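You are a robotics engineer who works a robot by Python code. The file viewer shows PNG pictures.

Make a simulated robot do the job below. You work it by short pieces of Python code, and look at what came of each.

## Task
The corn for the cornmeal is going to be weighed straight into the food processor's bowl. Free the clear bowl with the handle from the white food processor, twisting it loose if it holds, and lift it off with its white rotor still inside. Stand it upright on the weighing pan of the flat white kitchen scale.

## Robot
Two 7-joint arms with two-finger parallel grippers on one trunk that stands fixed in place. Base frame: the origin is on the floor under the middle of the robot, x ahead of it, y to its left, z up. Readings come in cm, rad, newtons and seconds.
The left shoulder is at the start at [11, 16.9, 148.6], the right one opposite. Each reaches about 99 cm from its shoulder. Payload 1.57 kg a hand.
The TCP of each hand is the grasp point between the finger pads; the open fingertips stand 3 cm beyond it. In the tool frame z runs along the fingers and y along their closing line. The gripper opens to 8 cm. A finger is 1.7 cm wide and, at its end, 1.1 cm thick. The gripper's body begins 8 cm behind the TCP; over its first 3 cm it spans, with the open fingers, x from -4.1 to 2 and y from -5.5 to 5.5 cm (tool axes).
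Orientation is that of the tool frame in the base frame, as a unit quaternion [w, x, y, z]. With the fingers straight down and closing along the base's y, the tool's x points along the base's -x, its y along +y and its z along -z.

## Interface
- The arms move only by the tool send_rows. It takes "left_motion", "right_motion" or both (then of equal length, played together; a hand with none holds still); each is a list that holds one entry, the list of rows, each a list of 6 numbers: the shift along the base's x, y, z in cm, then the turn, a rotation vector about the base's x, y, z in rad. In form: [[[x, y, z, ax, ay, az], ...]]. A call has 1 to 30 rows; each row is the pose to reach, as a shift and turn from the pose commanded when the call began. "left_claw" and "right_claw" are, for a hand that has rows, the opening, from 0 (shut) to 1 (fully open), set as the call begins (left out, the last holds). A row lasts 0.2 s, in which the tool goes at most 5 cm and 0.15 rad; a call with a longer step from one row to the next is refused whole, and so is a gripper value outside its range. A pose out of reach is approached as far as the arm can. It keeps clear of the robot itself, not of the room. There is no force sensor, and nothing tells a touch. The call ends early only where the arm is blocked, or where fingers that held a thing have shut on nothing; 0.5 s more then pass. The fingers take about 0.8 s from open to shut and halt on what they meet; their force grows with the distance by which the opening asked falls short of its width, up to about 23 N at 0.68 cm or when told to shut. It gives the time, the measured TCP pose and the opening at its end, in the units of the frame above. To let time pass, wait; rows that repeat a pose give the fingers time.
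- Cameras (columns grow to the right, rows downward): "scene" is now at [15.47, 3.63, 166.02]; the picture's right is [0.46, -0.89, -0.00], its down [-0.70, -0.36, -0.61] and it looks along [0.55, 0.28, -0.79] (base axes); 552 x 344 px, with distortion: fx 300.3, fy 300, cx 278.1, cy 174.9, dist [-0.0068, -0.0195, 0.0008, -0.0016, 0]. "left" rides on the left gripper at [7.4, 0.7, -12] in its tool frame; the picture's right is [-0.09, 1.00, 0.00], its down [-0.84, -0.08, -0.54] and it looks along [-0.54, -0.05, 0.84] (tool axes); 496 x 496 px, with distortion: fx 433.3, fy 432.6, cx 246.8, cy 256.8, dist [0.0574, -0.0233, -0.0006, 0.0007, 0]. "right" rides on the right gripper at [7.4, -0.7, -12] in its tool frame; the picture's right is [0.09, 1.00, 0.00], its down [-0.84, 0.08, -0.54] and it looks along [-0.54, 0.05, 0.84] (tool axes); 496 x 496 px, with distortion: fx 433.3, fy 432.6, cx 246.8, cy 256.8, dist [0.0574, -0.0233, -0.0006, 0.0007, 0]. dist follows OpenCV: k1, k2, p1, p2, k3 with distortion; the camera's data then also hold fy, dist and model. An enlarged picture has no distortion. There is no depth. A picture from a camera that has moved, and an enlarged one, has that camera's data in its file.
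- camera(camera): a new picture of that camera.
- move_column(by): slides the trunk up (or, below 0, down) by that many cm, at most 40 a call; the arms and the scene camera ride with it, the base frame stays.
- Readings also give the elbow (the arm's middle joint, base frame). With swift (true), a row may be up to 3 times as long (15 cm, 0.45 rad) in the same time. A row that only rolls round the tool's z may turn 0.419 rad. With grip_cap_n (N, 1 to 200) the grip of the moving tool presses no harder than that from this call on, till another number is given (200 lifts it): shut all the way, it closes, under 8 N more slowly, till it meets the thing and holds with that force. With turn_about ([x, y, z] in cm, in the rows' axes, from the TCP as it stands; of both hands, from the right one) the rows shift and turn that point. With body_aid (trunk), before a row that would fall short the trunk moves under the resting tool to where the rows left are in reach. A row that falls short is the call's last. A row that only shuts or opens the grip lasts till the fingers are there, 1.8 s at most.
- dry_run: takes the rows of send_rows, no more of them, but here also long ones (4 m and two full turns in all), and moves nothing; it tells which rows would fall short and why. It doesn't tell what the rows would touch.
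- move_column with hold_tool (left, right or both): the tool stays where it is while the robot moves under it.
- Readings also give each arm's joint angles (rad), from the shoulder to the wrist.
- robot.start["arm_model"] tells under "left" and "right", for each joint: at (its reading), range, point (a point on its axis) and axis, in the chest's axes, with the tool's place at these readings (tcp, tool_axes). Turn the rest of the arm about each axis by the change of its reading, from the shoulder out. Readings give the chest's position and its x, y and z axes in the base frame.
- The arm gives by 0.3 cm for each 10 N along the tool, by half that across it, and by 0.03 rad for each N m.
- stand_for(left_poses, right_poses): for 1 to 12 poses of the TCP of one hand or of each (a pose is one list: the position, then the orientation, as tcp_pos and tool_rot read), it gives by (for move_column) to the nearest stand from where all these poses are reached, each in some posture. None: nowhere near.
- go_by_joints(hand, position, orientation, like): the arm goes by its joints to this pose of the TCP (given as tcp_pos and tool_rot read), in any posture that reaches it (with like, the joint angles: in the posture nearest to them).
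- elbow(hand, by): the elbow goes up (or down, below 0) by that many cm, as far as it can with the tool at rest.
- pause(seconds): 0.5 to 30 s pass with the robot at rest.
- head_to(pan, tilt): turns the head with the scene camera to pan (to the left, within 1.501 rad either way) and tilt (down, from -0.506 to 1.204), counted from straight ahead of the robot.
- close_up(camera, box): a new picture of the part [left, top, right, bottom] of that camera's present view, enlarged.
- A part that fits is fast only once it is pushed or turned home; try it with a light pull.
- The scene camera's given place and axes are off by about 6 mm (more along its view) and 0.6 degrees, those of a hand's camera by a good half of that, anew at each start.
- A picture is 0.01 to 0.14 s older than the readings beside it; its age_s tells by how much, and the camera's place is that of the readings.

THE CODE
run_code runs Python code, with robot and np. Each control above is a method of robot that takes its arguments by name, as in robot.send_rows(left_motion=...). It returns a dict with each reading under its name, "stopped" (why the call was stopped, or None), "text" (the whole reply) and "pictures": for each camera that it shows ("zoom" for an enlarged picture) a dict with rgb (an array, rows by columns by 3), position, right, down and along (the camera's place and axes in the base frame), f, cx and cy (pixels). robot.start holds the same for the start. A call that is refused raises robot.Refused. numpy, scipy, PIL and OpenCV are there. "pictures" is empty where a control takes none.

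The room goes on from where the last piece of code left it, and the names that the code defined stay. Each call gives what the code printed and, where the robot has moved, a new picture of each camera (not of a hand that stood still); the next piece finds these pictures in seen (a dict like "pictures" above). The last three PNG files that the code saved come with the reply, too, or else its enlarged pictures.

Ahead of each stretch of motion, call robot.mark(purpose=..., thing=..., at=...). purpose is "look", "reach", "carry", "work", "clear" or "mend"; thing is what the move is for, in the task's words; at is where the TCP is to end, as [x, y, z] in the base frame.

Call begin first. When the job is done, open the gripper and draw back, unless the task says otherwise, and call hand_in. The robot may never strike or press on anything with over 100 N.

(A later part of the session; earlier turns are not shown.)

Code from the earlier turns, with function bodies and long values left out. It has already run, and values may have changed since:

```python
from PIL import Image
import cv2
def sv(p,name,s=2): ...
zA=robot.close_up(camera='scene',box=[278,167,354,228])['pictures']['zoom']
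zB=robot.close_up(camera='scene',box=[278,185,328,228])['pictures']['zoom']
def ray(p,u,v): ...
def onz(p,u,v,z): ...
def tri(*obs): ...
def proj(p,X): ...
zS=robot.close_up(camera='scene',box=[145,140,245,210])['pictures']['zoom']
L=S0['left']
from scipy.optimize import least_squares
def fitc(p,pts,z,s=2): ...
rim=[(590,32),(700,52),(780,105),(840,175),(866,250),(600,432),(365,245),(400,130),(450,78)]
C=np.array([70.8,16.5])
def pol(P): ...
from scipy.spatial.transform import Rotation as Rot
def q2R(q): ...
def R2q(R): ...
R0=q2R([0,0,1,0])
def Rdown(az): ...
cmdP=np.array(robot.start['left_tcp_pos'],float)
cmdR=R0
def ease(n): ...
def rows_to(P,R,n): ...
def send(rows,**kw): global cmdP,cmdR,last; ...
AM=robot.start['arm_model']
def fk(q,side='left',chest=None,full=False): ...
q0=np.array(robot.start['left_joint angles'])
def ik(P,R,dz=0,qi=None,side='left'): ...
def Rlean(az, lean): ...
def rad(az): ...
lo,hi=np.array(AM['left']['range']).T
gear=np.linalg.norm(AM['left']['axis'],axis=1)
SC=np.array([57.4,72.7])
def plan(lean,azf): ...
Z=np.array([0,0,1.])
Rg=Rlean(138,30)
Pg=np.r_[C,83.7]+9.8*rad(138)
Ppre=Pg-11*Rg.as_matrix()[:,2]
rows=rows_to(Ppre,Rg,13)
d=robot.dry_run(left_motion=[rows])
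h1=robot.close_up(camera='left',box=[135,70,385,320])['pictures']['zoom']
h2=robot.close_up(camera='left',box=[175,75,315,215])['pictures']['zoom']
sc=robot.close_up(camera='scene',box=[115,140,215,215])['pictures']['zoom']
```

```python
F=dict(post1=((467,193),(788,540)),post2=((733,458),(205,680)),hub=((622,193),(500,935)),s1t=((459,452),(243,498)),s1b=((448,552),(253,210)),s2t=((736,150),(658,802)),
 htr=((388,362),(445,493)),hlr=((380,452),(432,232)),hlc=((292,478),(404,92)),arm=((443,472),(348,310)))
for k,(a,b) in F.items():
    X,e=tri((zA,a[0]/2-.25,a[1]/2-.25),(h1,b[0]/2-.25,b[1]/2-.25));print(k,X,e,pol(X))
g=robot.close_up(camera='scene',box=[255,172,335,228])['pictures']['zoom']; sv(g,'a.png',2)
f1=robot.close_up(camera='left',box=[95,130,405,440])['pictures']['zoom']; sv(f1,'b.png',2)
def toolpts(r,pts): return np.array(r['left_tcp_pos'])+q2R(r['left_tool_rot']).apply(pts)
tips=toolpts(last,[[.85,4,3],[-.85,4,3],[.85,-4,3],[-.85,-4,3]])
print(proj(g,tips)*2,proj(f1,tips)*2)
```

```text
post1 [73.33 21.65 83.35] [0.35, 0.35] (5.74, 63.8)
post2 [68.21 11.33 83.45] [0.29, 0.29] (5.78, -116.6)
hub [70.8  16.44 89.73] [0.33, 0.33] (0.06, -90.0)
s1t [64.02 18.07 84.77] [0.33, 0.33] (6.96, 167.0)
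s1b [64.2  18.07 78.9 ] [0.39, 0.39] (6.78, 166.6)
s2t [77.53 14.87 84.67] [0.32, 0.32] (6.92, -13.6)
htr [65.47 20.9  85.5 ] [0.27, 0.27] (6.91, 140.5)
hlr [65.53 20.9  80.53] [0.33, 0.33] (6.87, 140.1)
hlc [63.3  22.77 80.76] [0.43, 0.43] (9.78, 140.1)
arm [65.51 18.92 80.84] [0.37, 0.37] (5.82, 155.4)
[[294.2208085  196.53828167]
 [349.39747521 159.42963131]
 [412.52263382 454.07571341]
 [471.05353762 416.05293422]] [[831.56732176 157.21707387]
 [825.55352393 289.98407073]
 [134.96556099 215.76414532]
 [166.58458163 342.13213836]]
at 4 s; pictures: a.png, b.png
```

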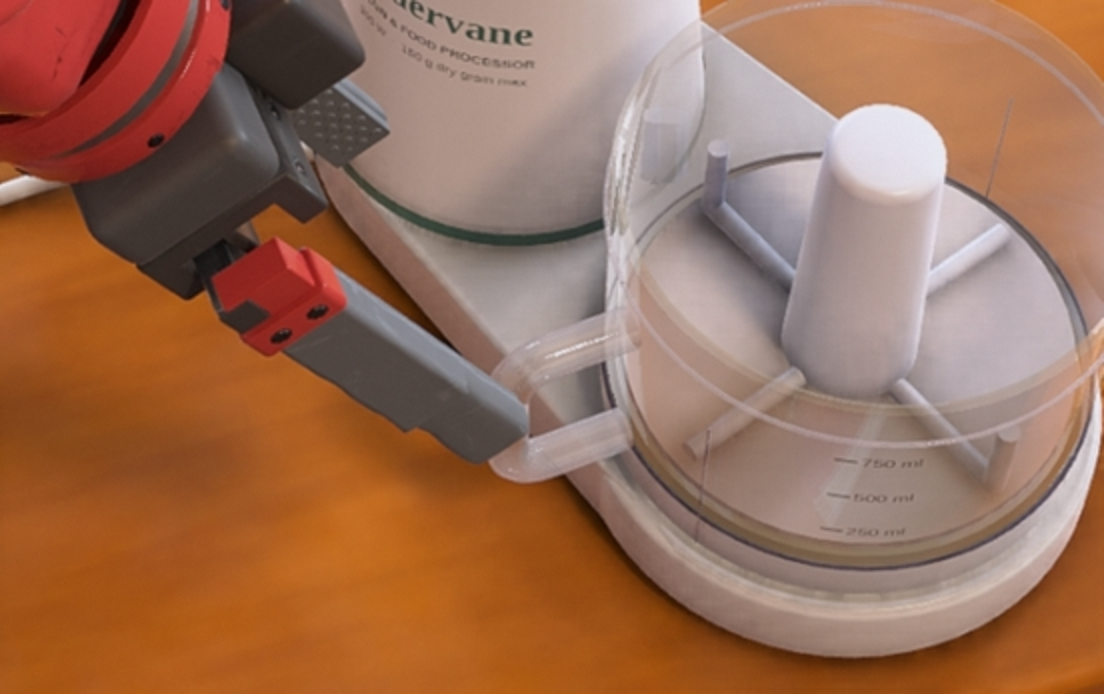

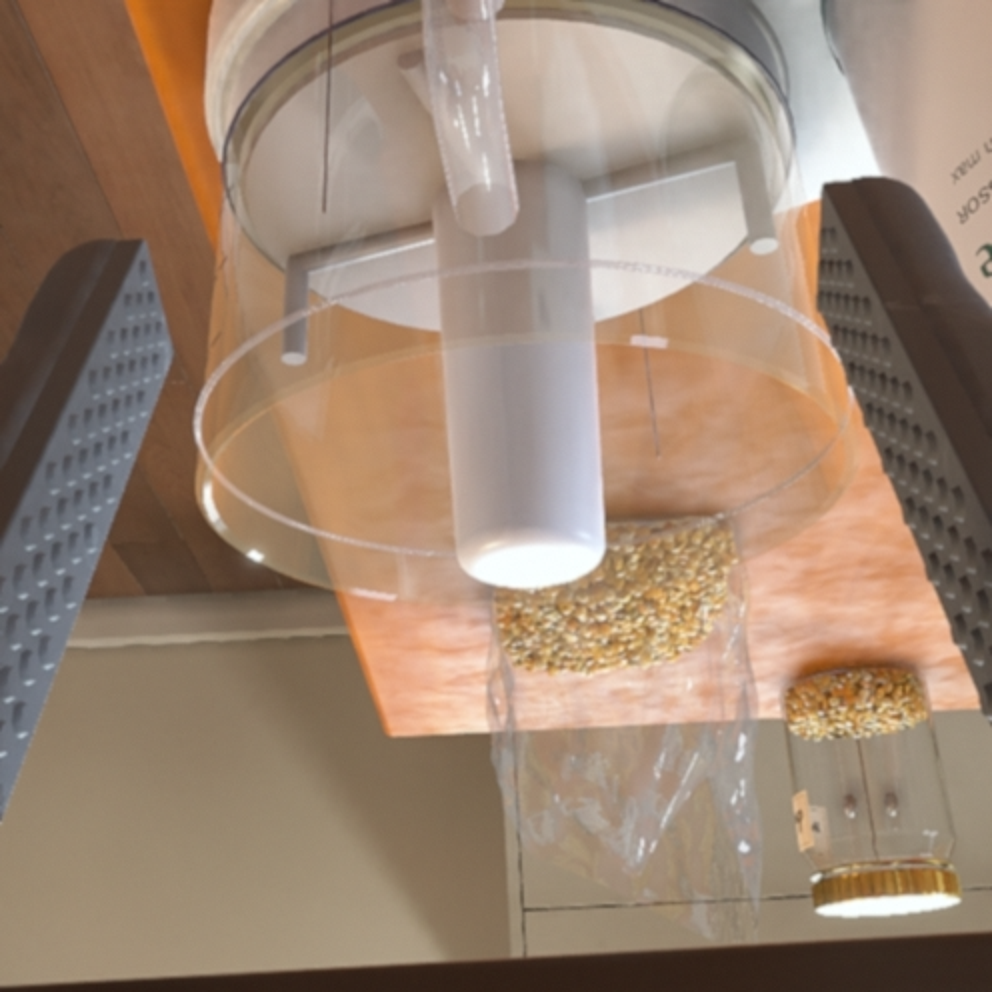

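```python
def corr(p,x):
    M=np.array([p['right'],p['down'],p['along']]).T
    M2=M@Rot.from_rotvec(x[3:]).as_matrix()
    q=dict(p);q['position']=p['position']+M@x[:3];q['right'],q['down'],q['along']=M2.T;return q
hp=lambda a:np.array(a)/2-.25
pairs=[(zA,hp(a),h1,hp(b),(0.06 if k in('post1','post2','s1t','s2t','hub') else 0.15)) for k,(a,b) in F.items()]
pairs+=[(zS,hp((453,495)),L,hp((645,395)),.1),(zS,hp((269,540)),L,hp((761,287)),.1),(zS,hp((386,543)),L,hp((667,335)),.1),(sc,hp((450,383)),L,hp((945,323)),.1),(sc,hp((509,497)),L,hp((816,262)),.1)]
def tri2(a,ua,b,ub):
    o1,d1=ray(a,*ua);o2,d2=ray(b,*ub);n=np.cross(d1,d2);n/=np.linalg.norm(n)
    t=np.linalg.lstsq(np.c_[d1,-d2],o2-o1,rcond=None)[0]
    return (o1+t[0]*d1+o2+t[1]*d2)/2,(o2-o1)@n
def miss(p,uv,X):
    o,d=ray(p,*uv);v=X-o;return v-d*(v@d)
r1=last
def res(x):
    xs,xh=x[:6],x[6:12];r=[];Xs=[]
    for a,ua,b,ub,s in pairs:
        X,e=tri2(corr(a,xs),ua,corr(b,xh),ub);r.append(e/s);Xs.append(X)
    r.append((Xs[0][2]-Xs[1][2])/.07);r.append((Xs[3][2]-Xs[5][2])/.1)
    tp=toolpts(r1,[[0,4+x[12],3+x[13]],[0,-4-x[12],3+x[13]]])
    r+=list(miss(corr(g,xs),hp((365.5,149)),tp[0])/.15)
    r+=list(miss(corr(f1,xh),hp((820.5,241)),tp[0])/.05)
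    r+=list(miss(corr(f1,xh),hp((159.5,295.5)),tp[1])/.05)
    r+=list(xs/np.array([.4,.4,.7,.007,.007,.007]))+list(xh/np.array([.22,.22,.35,.004,.004,.004]))+[x[12]/.07,x[13]/.1]
    return np.array(r)
s=least_squares(res,np.zeros(14));xs,xh=s.x[:6],s.x[6:12];print(s.x.round(3),s.fun.round(1))
names=list(F)+['T','0','dc','spot','dc2'];PT={}
for n,(a,ua,b,ub,_) in zip(names,pairs):
    PT[n]=tri2(corr(a,xs),ua,corr(b,xh),ub)[0]
C=np.mean([PT[k][:2] for k in('post1','post2','s1t','s2t','hub')],0);print('C',C)
for n in names: print(n,PT[n].round(2),pol(PT[n]))
```

```text
[-0.34   0.122  0.661 -0.007 -0.006 -0.004  0.006 -0.106 -0.562  0.001
  0.    -0.001  0.03   0.019] [ 0.5 -1.3  0.8 -0.2  0.5  0.1 -0.9 -0.4  0.9  0.2  0.6 -0.7  0.3 -0.1
  0.1  0.9 -0.4 -0.5  1.3  0.1 -0.1 -0.3  0.1  0.1  0.2 -0.2 -0.9  0.3
  0.9 -1.  -0.8 -0.6  0.  -0.5 -1.6  0.3  0.  -0.3  0.4  0.2]
C [69.75233797 17.12403401]
post1 [72.14 22.26 83.7 ] (5.66, 65.0)
post2 [67.32 12.   83.64] (5.67, -115.4)
hub [69.78 17.12 89.9 ] (0.03, -8.3)
s1t [63.19 18.63 84.92] (6.73, 167.1)
s1b [63.39 18.6  79.04] (6.53, 167.0)
s2t [76.33 15.61 84.96] (6.75, -13.0)
htr [64.57 21.45 85.69] (6.76, 140.1)
hlr [64.65 21.43 80.72] (6.67, 139.8)
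hlc [62.5  23.26 80.87] (9.5, 139.8)
arm [64.65 19.47 81.02] (5.61, 155.3)
T [53.67 61.29 77.96] (47.01, 110.0)
0 [49.27 66.01 77.79] (53.01, 112.7)
dc [51.02 62.23 77.79] (48.84, 112.6)
spot [51.54 73.61 77.97] (59.35, 107.9)
dc2 [48.53 68.15 77.69] (55.27, 112.6)
at 4 s; pictures: none, as the robot has not moved
```

```python
AZ=140.0
def onplane(p,u,v):
    o,d=ray(p,u,v);n=rad(AZ+90);t=((np.r_[C,0]-o)@n)/(d@n);X=o+t*d
    return round(float((X-np.r_[C,0])@rad(AZ)),2),round(float(X[2]),2)
zBc=corr(zB,xs)
for uv in [(530,215),(450,245),(410,260),(380,283),(366,310),(366,350),(372,385),(400,392),(450,375),(518,350)]: print(uv,onplane(zBc,*hp(uv)))
scc=corr(sc,xs);zSc=corr(zS,xs);Lc=corr(L,xh)
e1=rad(45);e2=rad(135)
for n,p,uv in [('back',scc,(400,163)),('back',scc,(690,99)),('left',scc,(344,230)),('left',scc,(362,560)),('front',scc,(430,592)),('front',scc,(600,546)),('right',zSc,(482,150)),('right',zSc,(540,490)),('dispback',scc,(509,497)),('T',zSc,(453,495)),('Lfront',Lc,(700,255)),('Lright',Lc,(660,485)),('Lleft',Lc,(960,175)),('Lback',Lc,(965,578))]:
    X=onz(p,*hp(uv),77.8);print(n,X.round(2),round(X@e1,2),round(X@e2,2))
print('tower',fitc(corr(zA,xs),[(97,160),(115,205),(160,245),(220,272),(290,280),(350,270),(440,205),(453,160)],79.2))
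for z in (88,88.5,89): print(z,fitc(corr(zA,xs),rim,z))
h1c=corr(h1,xh)
for z in (78.6,79,79.4): print('skirt bottom',z,fitc(h1c,[(253,208),(330,178),(520,152),(620,165),(700,195),(780,260),(815,330),(180,265),(130,345)],z))
```

```text
(530, 215) (6.75, 85.84)
(450, 245) (8.46, 85.79)
(410, 260) (9.31, 85.76)
(380, 283) (9.93, 85.31)
(366, 310) (10.2, 84.48)
(366, 350) (10.15, 82.95)
(372, 385) (9.96, 81.49)
(400, 392) (9.32, 80.8)
(450, 375) (8.2, 80.75)
(518, 350) (6.68, 80.76)
back [59.43 83.4  77.8 ] 100.99 16.95
back [67.84 74.91 77.8 ] 100.94 5.0
left [55.6  82.93 77.8 ] 97.96 19.33
left [43.75 71.06 77.8 ] 81.19 19.31
front [43.84 67.83 77.8 ] 78.96 16.96
front [48.34 63.54 77.8 ] 79.11 10.75
right [67.43 70.71 77.8 ] 97.68 2.32
right [55.38 58.77 77.8 ] 80.72 2.39
dispback [48.49 68.07 77.8 ] 82.42 13.85
T [53.77 61.41 77.8 ] 81.45 5.4
Lfront [47.74 63.47 77.8 ] 78.64 11.13
Lright [58.45 62.03 77.8 ] 85.19 2.54
Lleft [45.7  73.11 77.8 ] 84.01 19.38
Lback [65.31 77.18 77.8 ] 100.75 8.39
tower (array([74.71, 29.63,  5.75]), np.float64(0.08))
88 (array([69.97, 17.2 ,  6.8 ]), np.float64(0.16))
88.5 (array([69.62, 17.12,  6.75]), np.float64(0.16))
89 (array([69.27, 17.03,  6.71]), np.float64(0.15))
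skirt bottom 78.6 (array([70.25, 16.76,  6.79]), np.float64(0.04))
skirt bottom 79 (array([69.88, 17.11,  6.67]), np.float64(0.03))
skirt bottom 79.4 (array([69.51, 17.46,  6.54]), np.float64(0.03))
at 4 s; pictures: none, as the robot has not moved
```

```python
Rg=Rlean(AZ,30); Pg=np.r_[C,83.05]+9.45*rad(AZ)
robot.mark(purpose='reach',thing='handle of the clear bowl',at=[float(x) for x in Pg])
# readings at start carried noise; use the mean offset seen so far
off=(np.array(last['left_tcp_pos'])-cmdP); cmdP=cmdP+off/2
send(rows_to(Pg,Rg,8),left_claw=0.5)
g2=robot.close_up(camera='scene',box=[265,165,355,230])['pictures']['zoom']; sv(g2,'a.png',2)
l2=robot.camera(camera='left')['pictures']['left']; sv(l2,'b.png',2)
```

```text
stopped None cmd [62.51 23.2  83.05] tcp [62.66, 23.23, 83.16] rot err [-0.0009  0.0009  0.0006] open 4.02 joints [-0.066, 0.138, 0.312, 0.281, 0.983, -0.428, -0.941] chest [0.46, 0.04, 140.1]
at 6 s; pictures: scene, left, a.png, b.png
```

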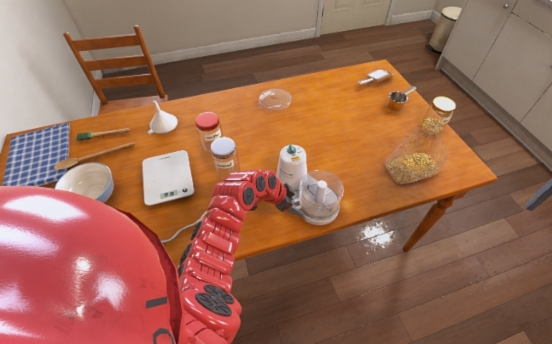

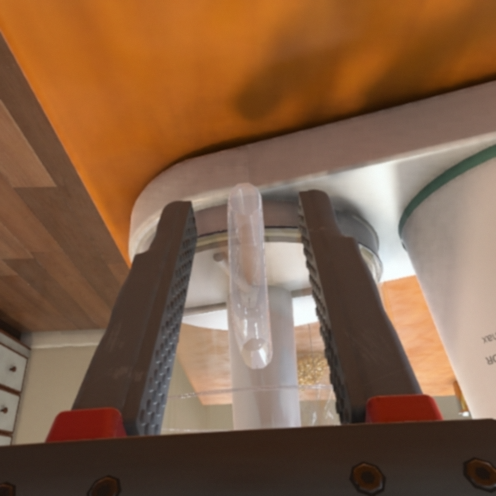

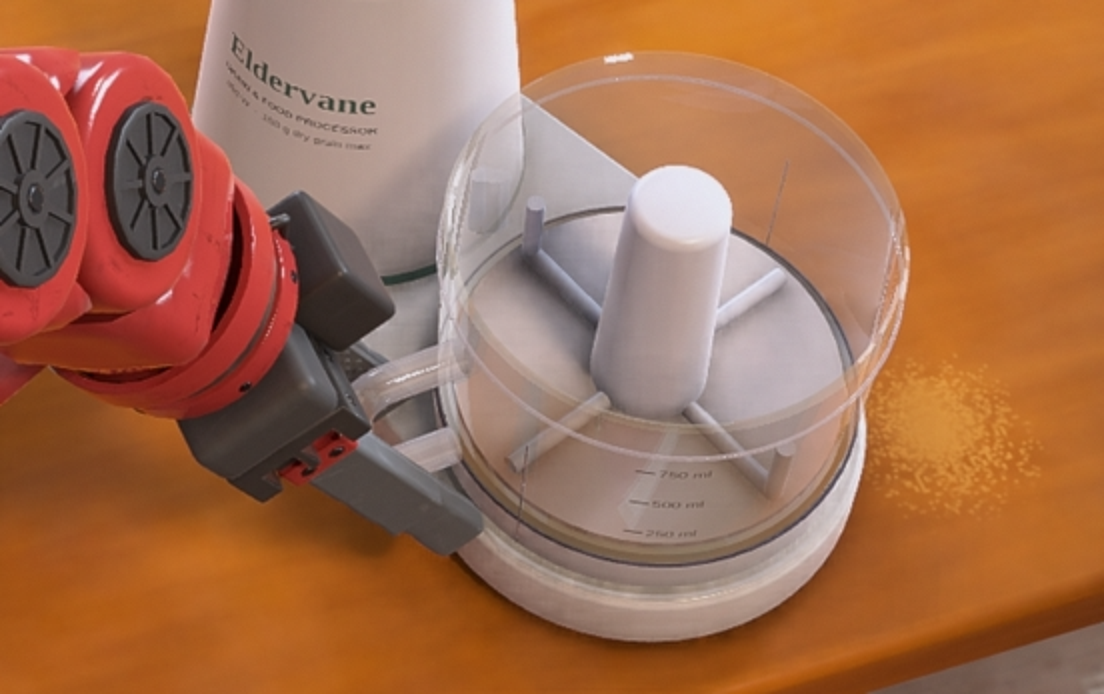

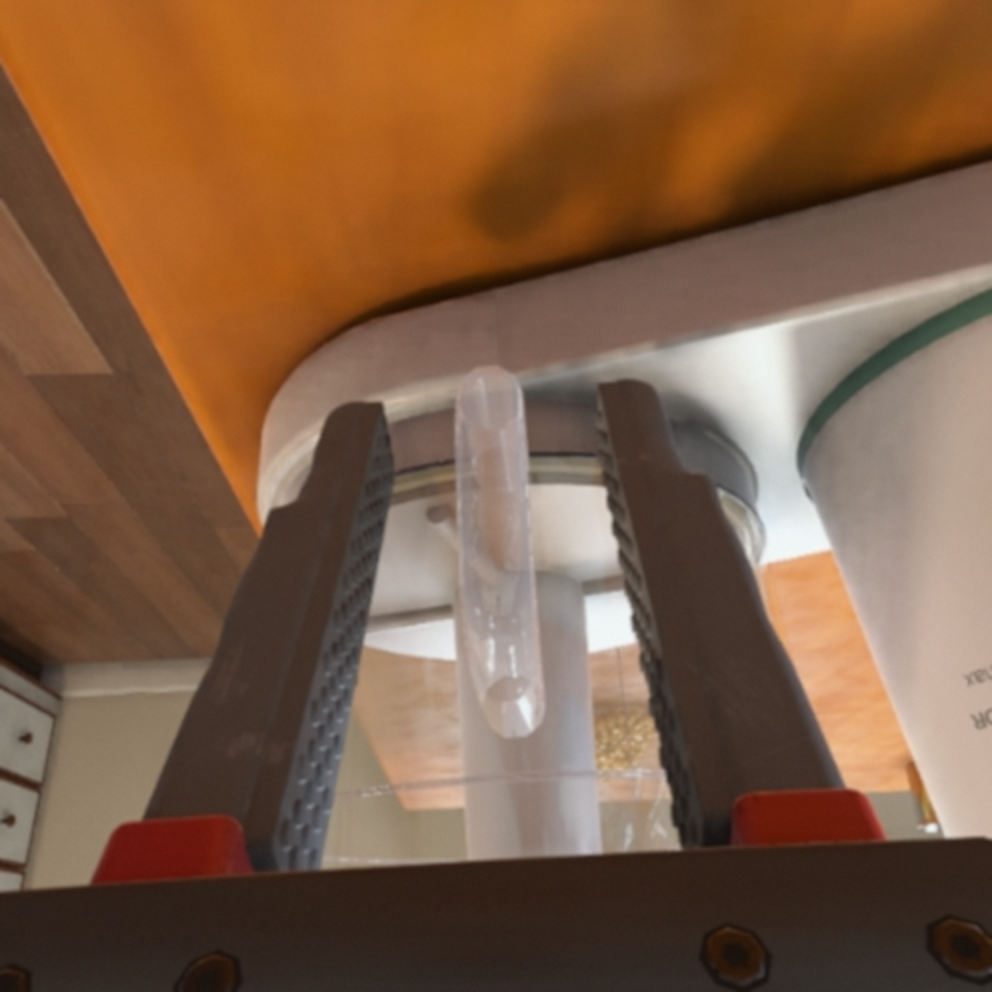

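```python
sc2=robot.close_up(camera='scene',box=[115,140,215,215])['pictures']['zoom']
r2=last
send([[0,0,0,0,0,0]],left_claw=0.0)
def look(box=[255,140,365,232]):
    a=robot.close_up(camera='scene',box=box)['pictures']['zoom']; sv(a,'a.png',2)
    b=robot.camera(camera='left')['pictures']['left']; sv(b,'b.png',2)
    return a,b
g3,l3=look();r3=last
```

```text
stopped None cmd [62.51 23.2  83.05] tcp [62.64, 23.27, 83.14] rot err [0.001  0.0003 0.0011] open 1.16 joints [-0.068, 0.136, 0.312, 0.281, 0.983, -0.428, -0.939] chest [0.47, 0.06, 140.1]
at 6 s; pictures: scene, left, a.png, b.png
```

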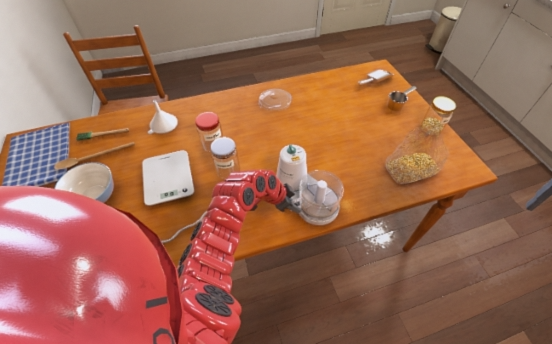

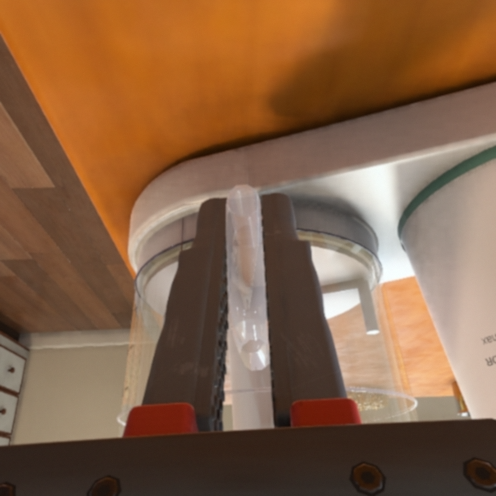

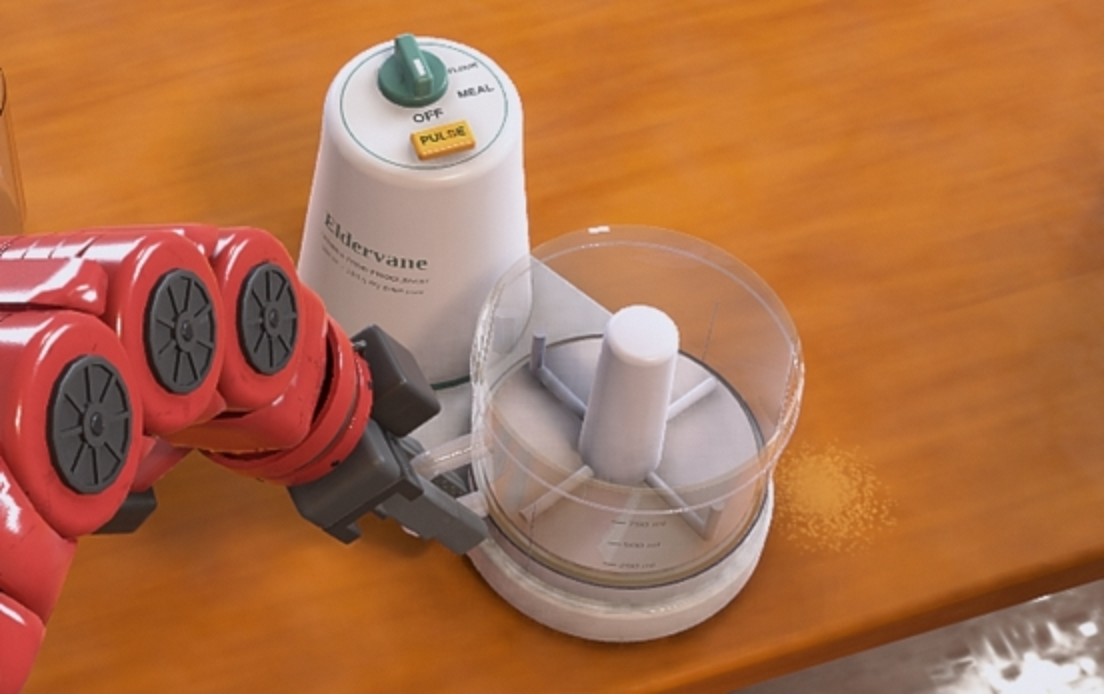

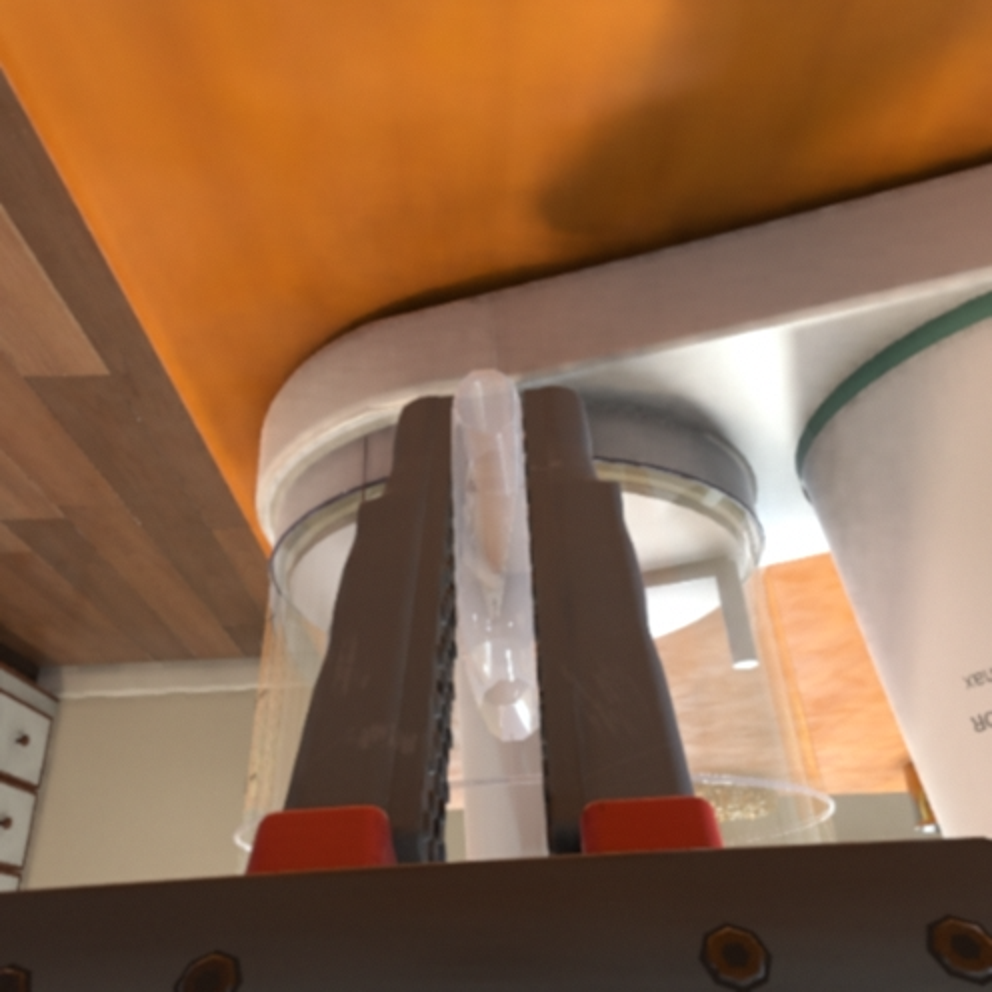

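```python
offm=np.array(last['left_tcp_pos'])-cmdP
Cc=np.r_[C,0]-offm*[1,1,0]*0.5
def twist_rows(deg,n,dz=0):
    out=[]
    for s in ease(n):
        R=Rot.from_rotvec([0,0,np.radians(deg)*s]);v=cmdP-Cc
        out.append([*map(float,R.apply(v)-v+Z*dz*s),0.,0.,float(np.radians(deg)*s)])
    return out
rows=twist_rows(9,5)
robot.mark(purpose='work',thing='clear bowl (twist it loose)',at=[float(x) for x in cmdP+twist_rows(19,1)[-1][:3]])
send(rows)
g4,l4=look();r4=last
```

```text
stopped None cmd [61.65 22.   83.05] tcp [61.72, 22.06, 83.13] rot err [ 0.0013 -0.0014  0.0029] open 1.16 joints [-0.096, 0.096, 0.321, 0.33, 0.916, -0.407, -0.637] chest [0.46, -0.03, 140.08]
at 8 s; pictures: scene, left, a.png, b.png
```

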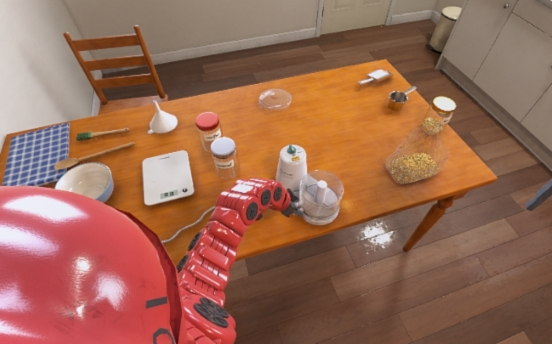

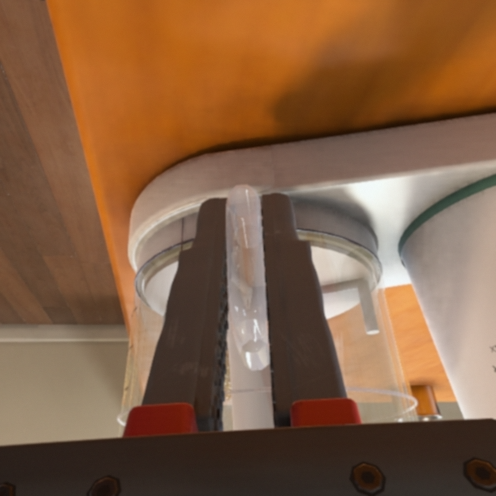

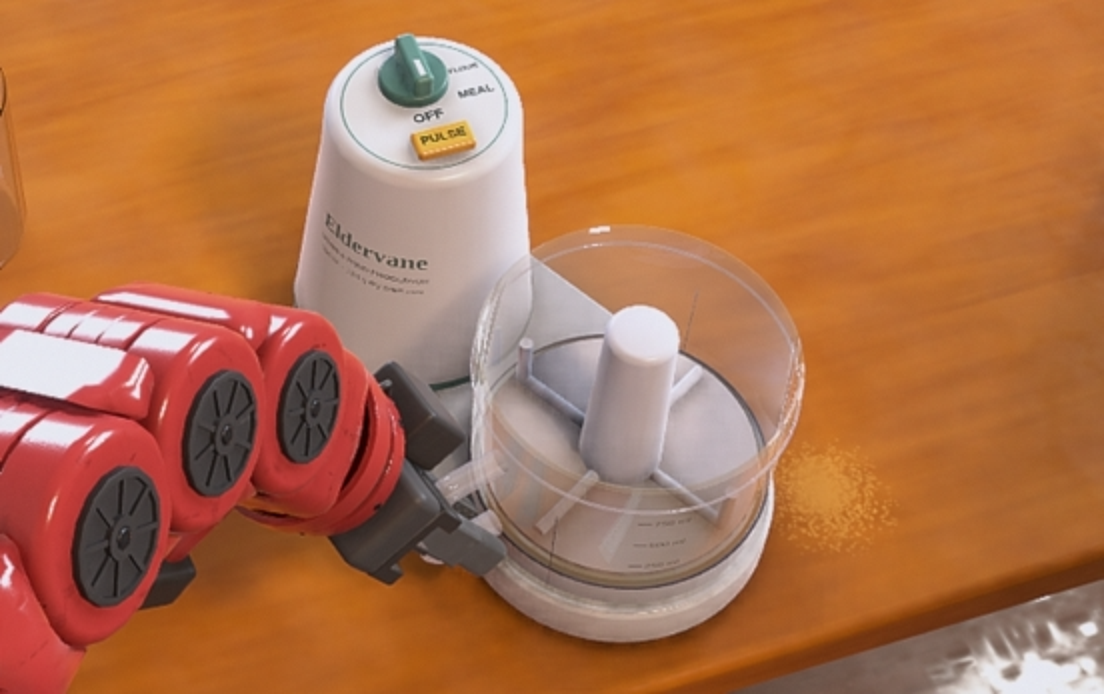

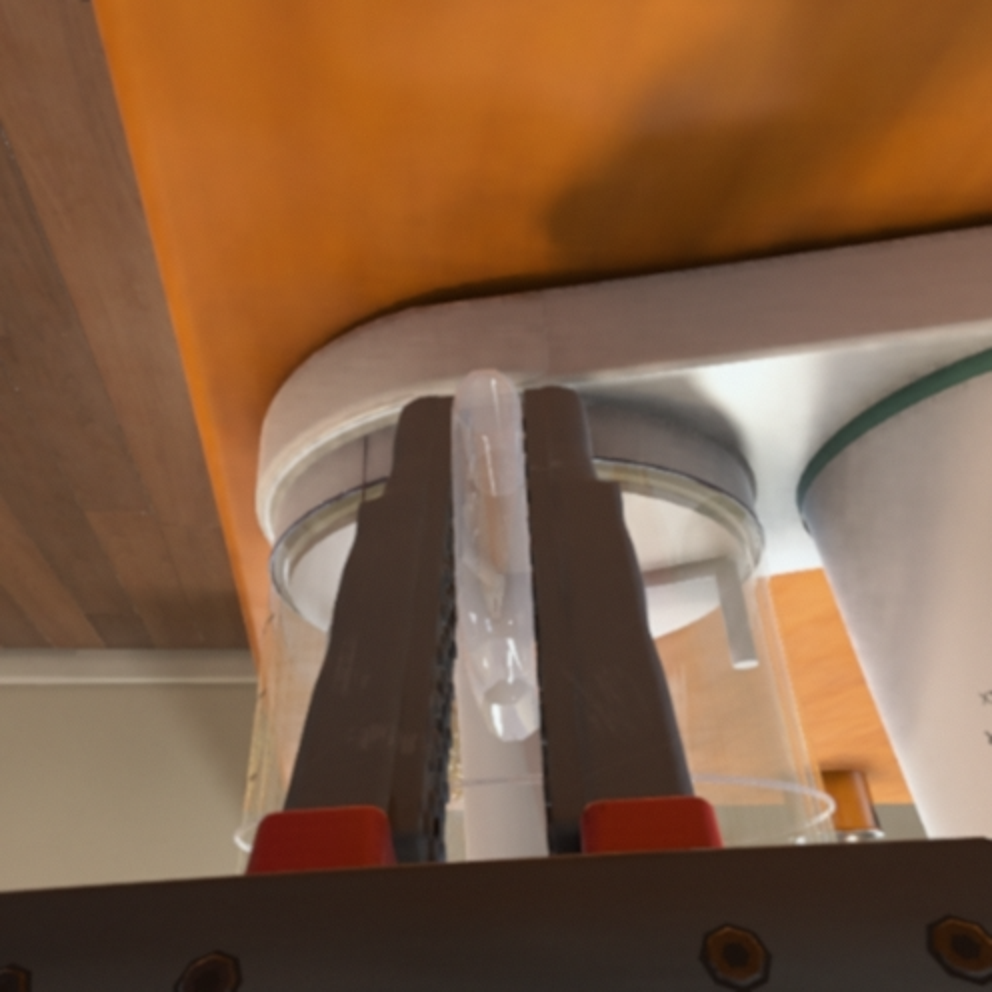

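```python
def tower_shift(a,b):
    # track PULSE button / tower top between two scene zooms, in cm on its plane
    A=cv2.cvtColor(a['rgb'],cv2.COLOR_RGB2GRAY);B=cv2.cvtColor(b['rgb'],cv2.COLOR_RGB2GRAY)
    p=np.array([[[221,70]],[[206,38]]],np.float32)
    q,st,_=cv2.calcOpticalFlowPyrLK(A,B,p,None,winSize=(31,31),maxLevel=2)
    return [(onz(b,*q[i,0],93)-onz(a,*p[i,0],93)).round(2) for i in range(2)]
send(twist_rows(11,6))
g5,l5=look();r5=last;print(tower_shift(g3,g4),tower_shift(g3,g5))
```

```text
stopped None cmd [60.86 20.38 83.05] tcp [60.99, 20.43, 83.18] rot err [ 0.0034 -0.0004  0.0026] open 1.16 joints [-0.176, 0.059, 0.342, 0.368, 0.801, -0.387, -0.255] chest [0.48, -0.05, 140.11]
[array([-0.  , -0.01,  0.  ]), array([-0.01, -0.01,  0.  ])] [array([-0.  ,  0.02,  0.  ]), array([-0.01,  0.02,  0.  ])]
at 10 s; pictures: scene, left, a.png, b.png
```

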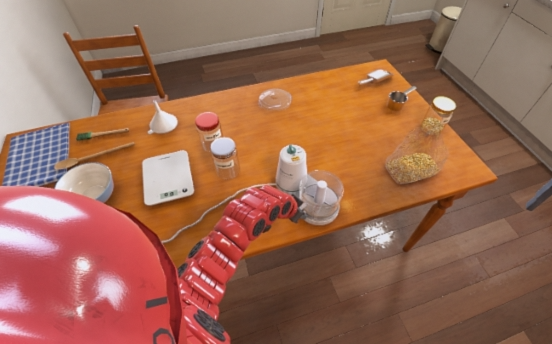

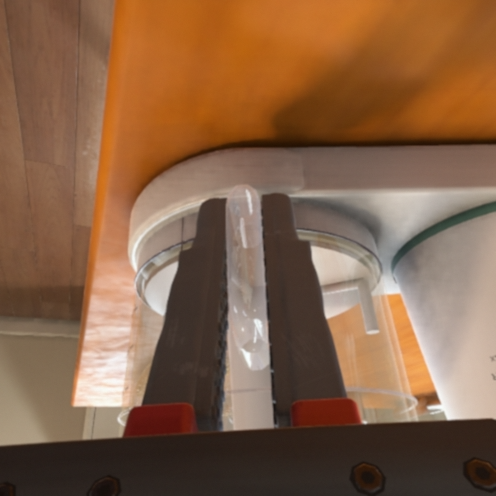

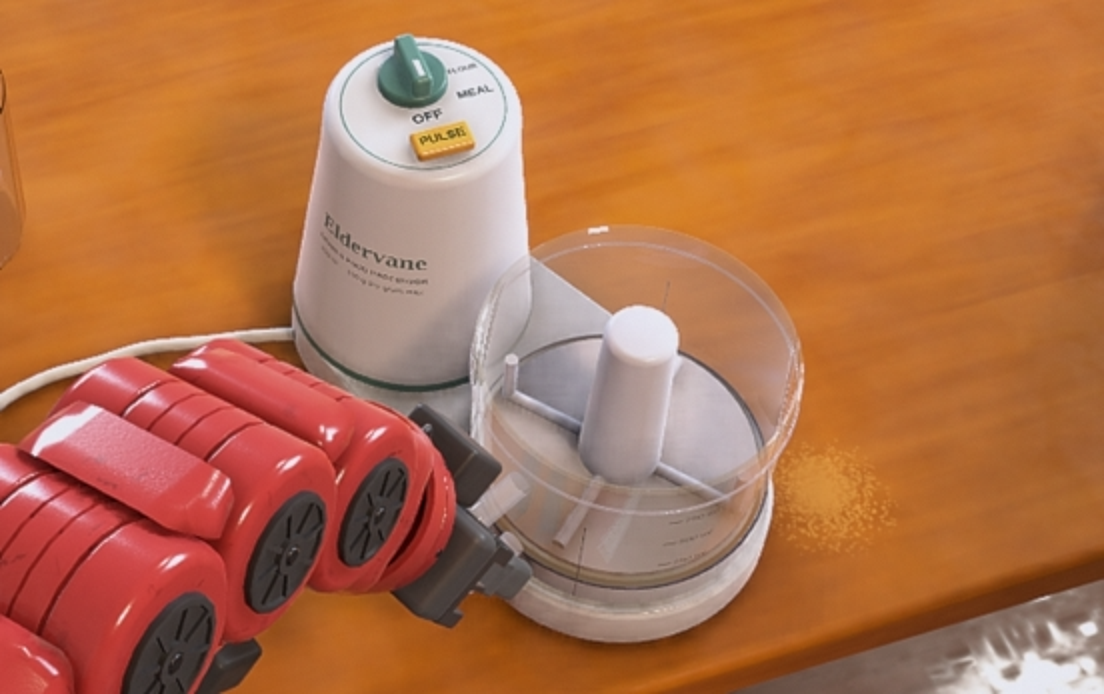

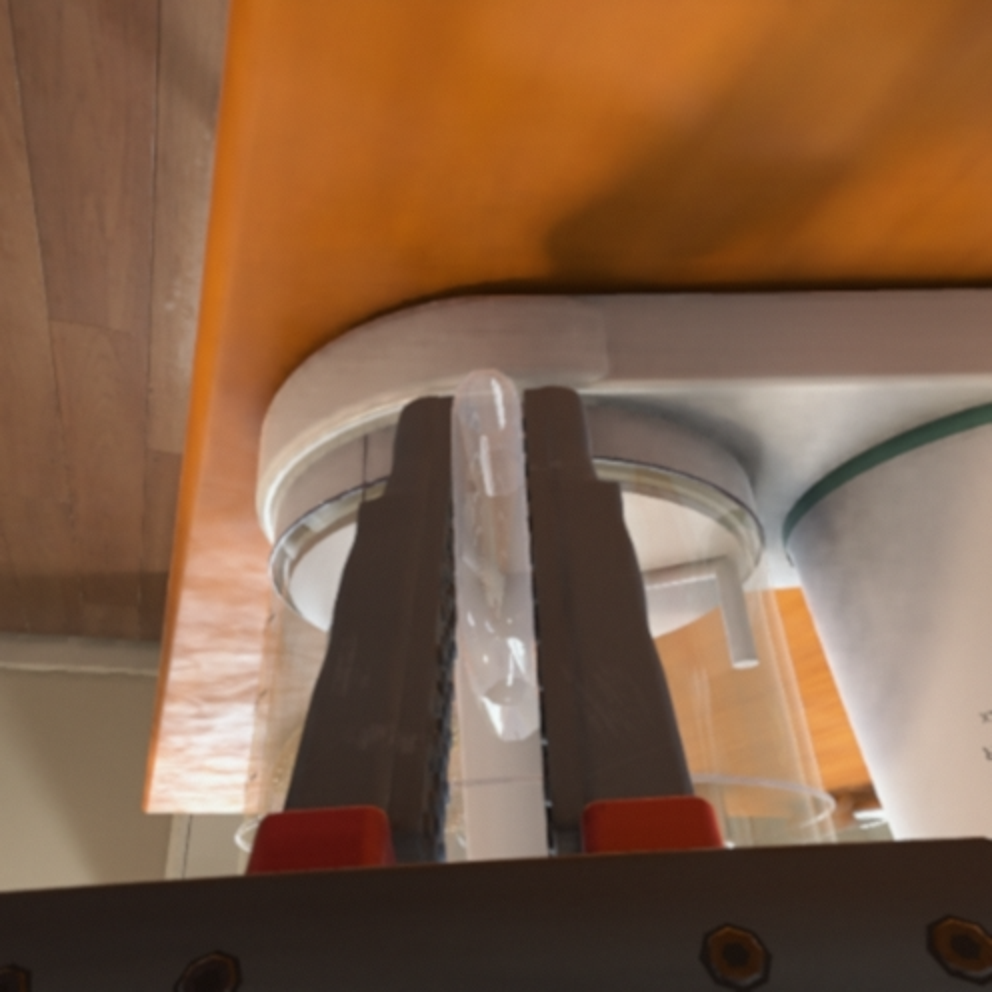

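```python
robot.mark(purpose='carry',thing='clear bowl with its rotor (lift it off the processor)',at=[float(x) for x in cmdP+13*Z])
send(rows_to(cmdP+0.5*Z,cmdR,3))
g6,l6=look();r6=last;print(tower_shift(g3,g6))
```

```text
stopped None cmd [60.86 20.38 83.55] tcp [60.9, 20.46, 83.18] rot err [0.0048 0.0077 0.0026] open 1.16 joints [-0.173, 0.059, 0.344, 0.372, 0.799, -0.393, -0.246] chest [0.56, 0.16, 140.13]
[array([0.13, 0.04, 0.  ]), array([0.15, 0.01, 0.  ])]
at 10 s; pictures: scene, a.png, b.png
```

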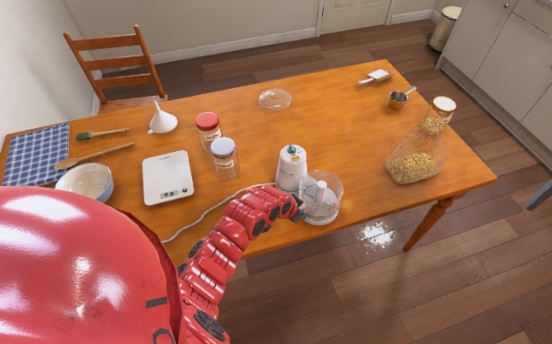

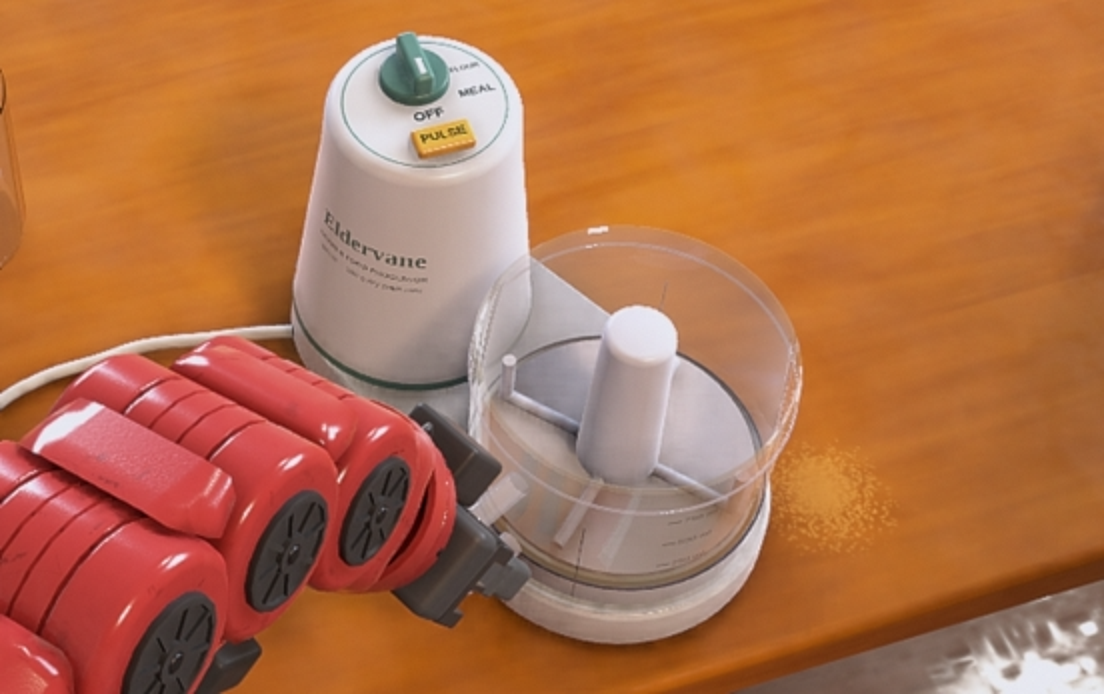

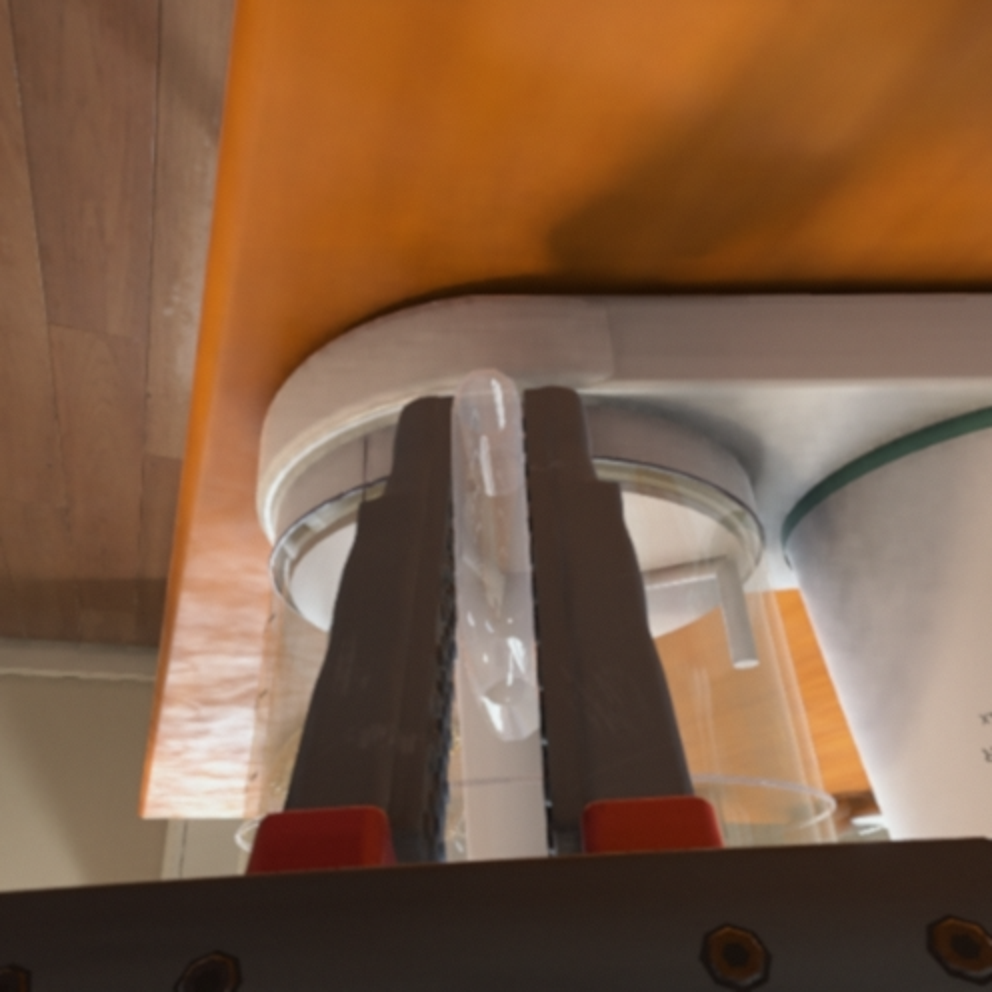

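```python
rows=[[0,0,-0.35,0,0,0]]+[[r[0],r[1],-0.45,*r[3:]] for r in twist_rows(10,6)]
robot.mark(purpose='work',thing='clear bowl (twist it loose)',at=[float(x) for x in cmdP+rows[-1][:3]])
send(rows)
g7,l7=look();r7=last;print(tower_shift(g3,g7))
```

```text
stopped None cmd [60.42 18.79 83.1 ] tcp [60.36, 18.81, 83.17] rot err [ 0.0022 -0.0026  0.0031] open 1.16 joints [-0.218, 0.042, 0.318, 0.398, 0.6, -0.396, 0.063] chest [0.39, -0.05, 140.02]
[array([-0.02,  0.08,  0.  ]), array([-0.  ,  0.06,  0.  ])]
at 12 s; pictures: scene, left, a.png, b.png
```

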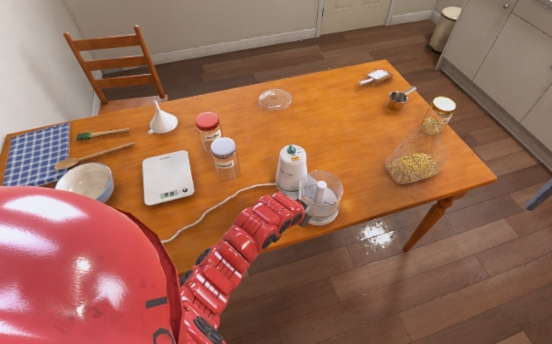

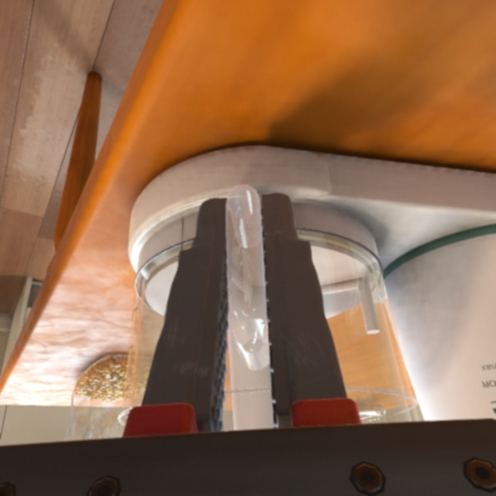

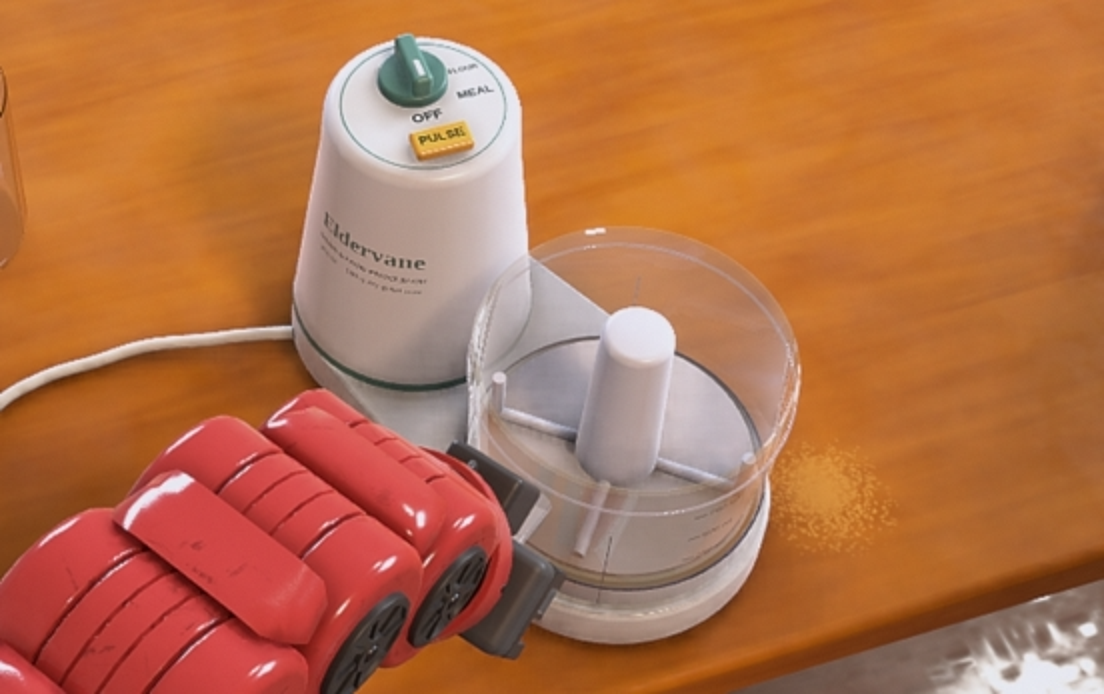

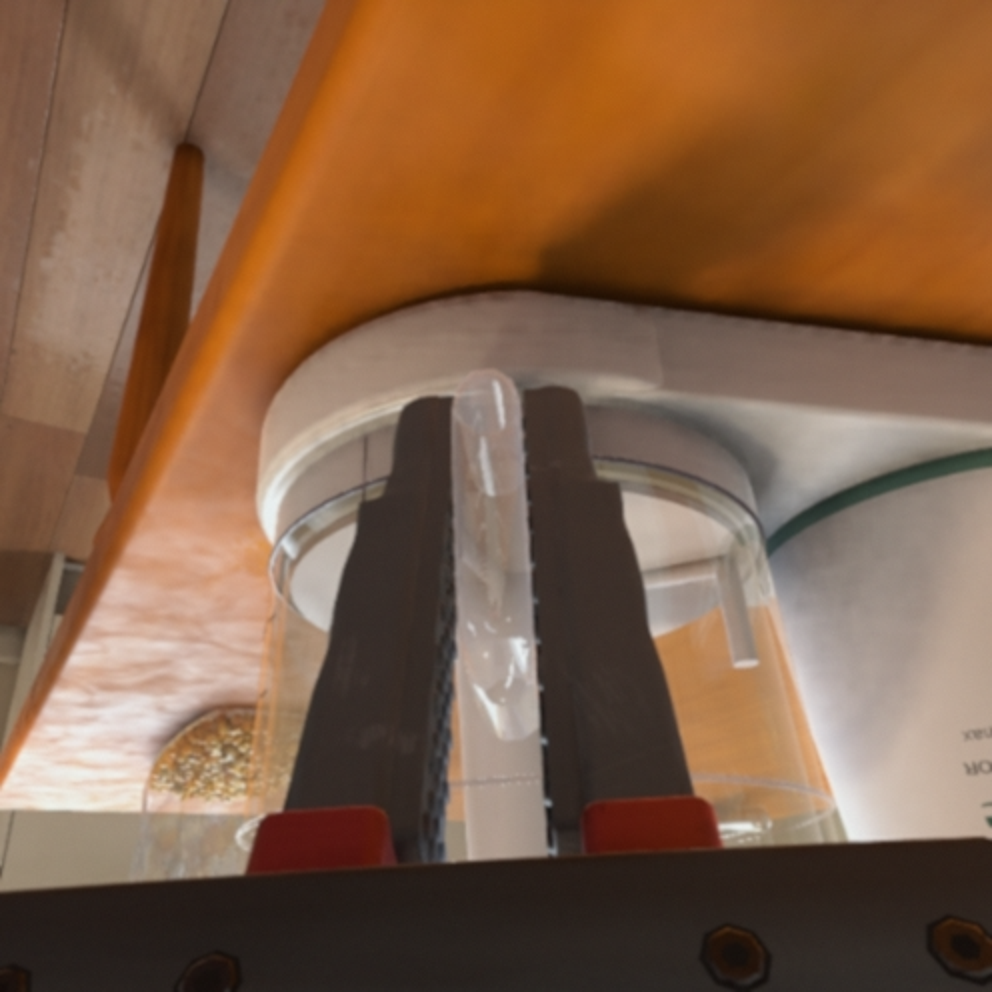

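```python
crop=lambda p:cv2.resize(p['rgb'][135:290,120:235],None,fx=4,fy=4,interpolation=cv2.INTER_CUBIC)
Image.fromarray(np.hstack([crop(l4),crop(l5),crop(l7)])).save('a.png')
def edge(p,col):
    v=p['rgb'][135:230,col-1:col+2].astype(float).mean(1);b=v[:,2]/(v[:,0]+1)
    i=np.argmax(b>0.5);return round(135+i-1+(0.5-b[i-1])/(b[i]-b[i-1]),2)
for p in (l3,l4,l5,l6,l7): print([edge(p,c) for c in (140,150,160,170,180)])
q=robot.close_up(camera='left',box=[280,150,400,270])['pictures']['zoom'];sv(q,'b.png',1.5)
```

```text
[np.float64(194.8), np.float64(183.31), np.float64(175.32), np.float64(169.44), np.float64(164.28)]
[np.float64(193.79), np.float64(183.19), np.float64(175.12), np.float64(169.26), np.float64(163.96)]
[np.float64(193.61), np.float64(182.67), np.float64(175.08), np.float64(168.92), np.float64(163.28)]
[np.float64(193.68), np.float64(182.66), np.float64(174.87), np.float64(168.33), np.float64(162.84)]
[np.float64(193.4), np.float64(182.25), np.float64(174.3), np.float64(167.99), np.float64(162.94)]
at 12 s; pictures: a.png, b.png
```

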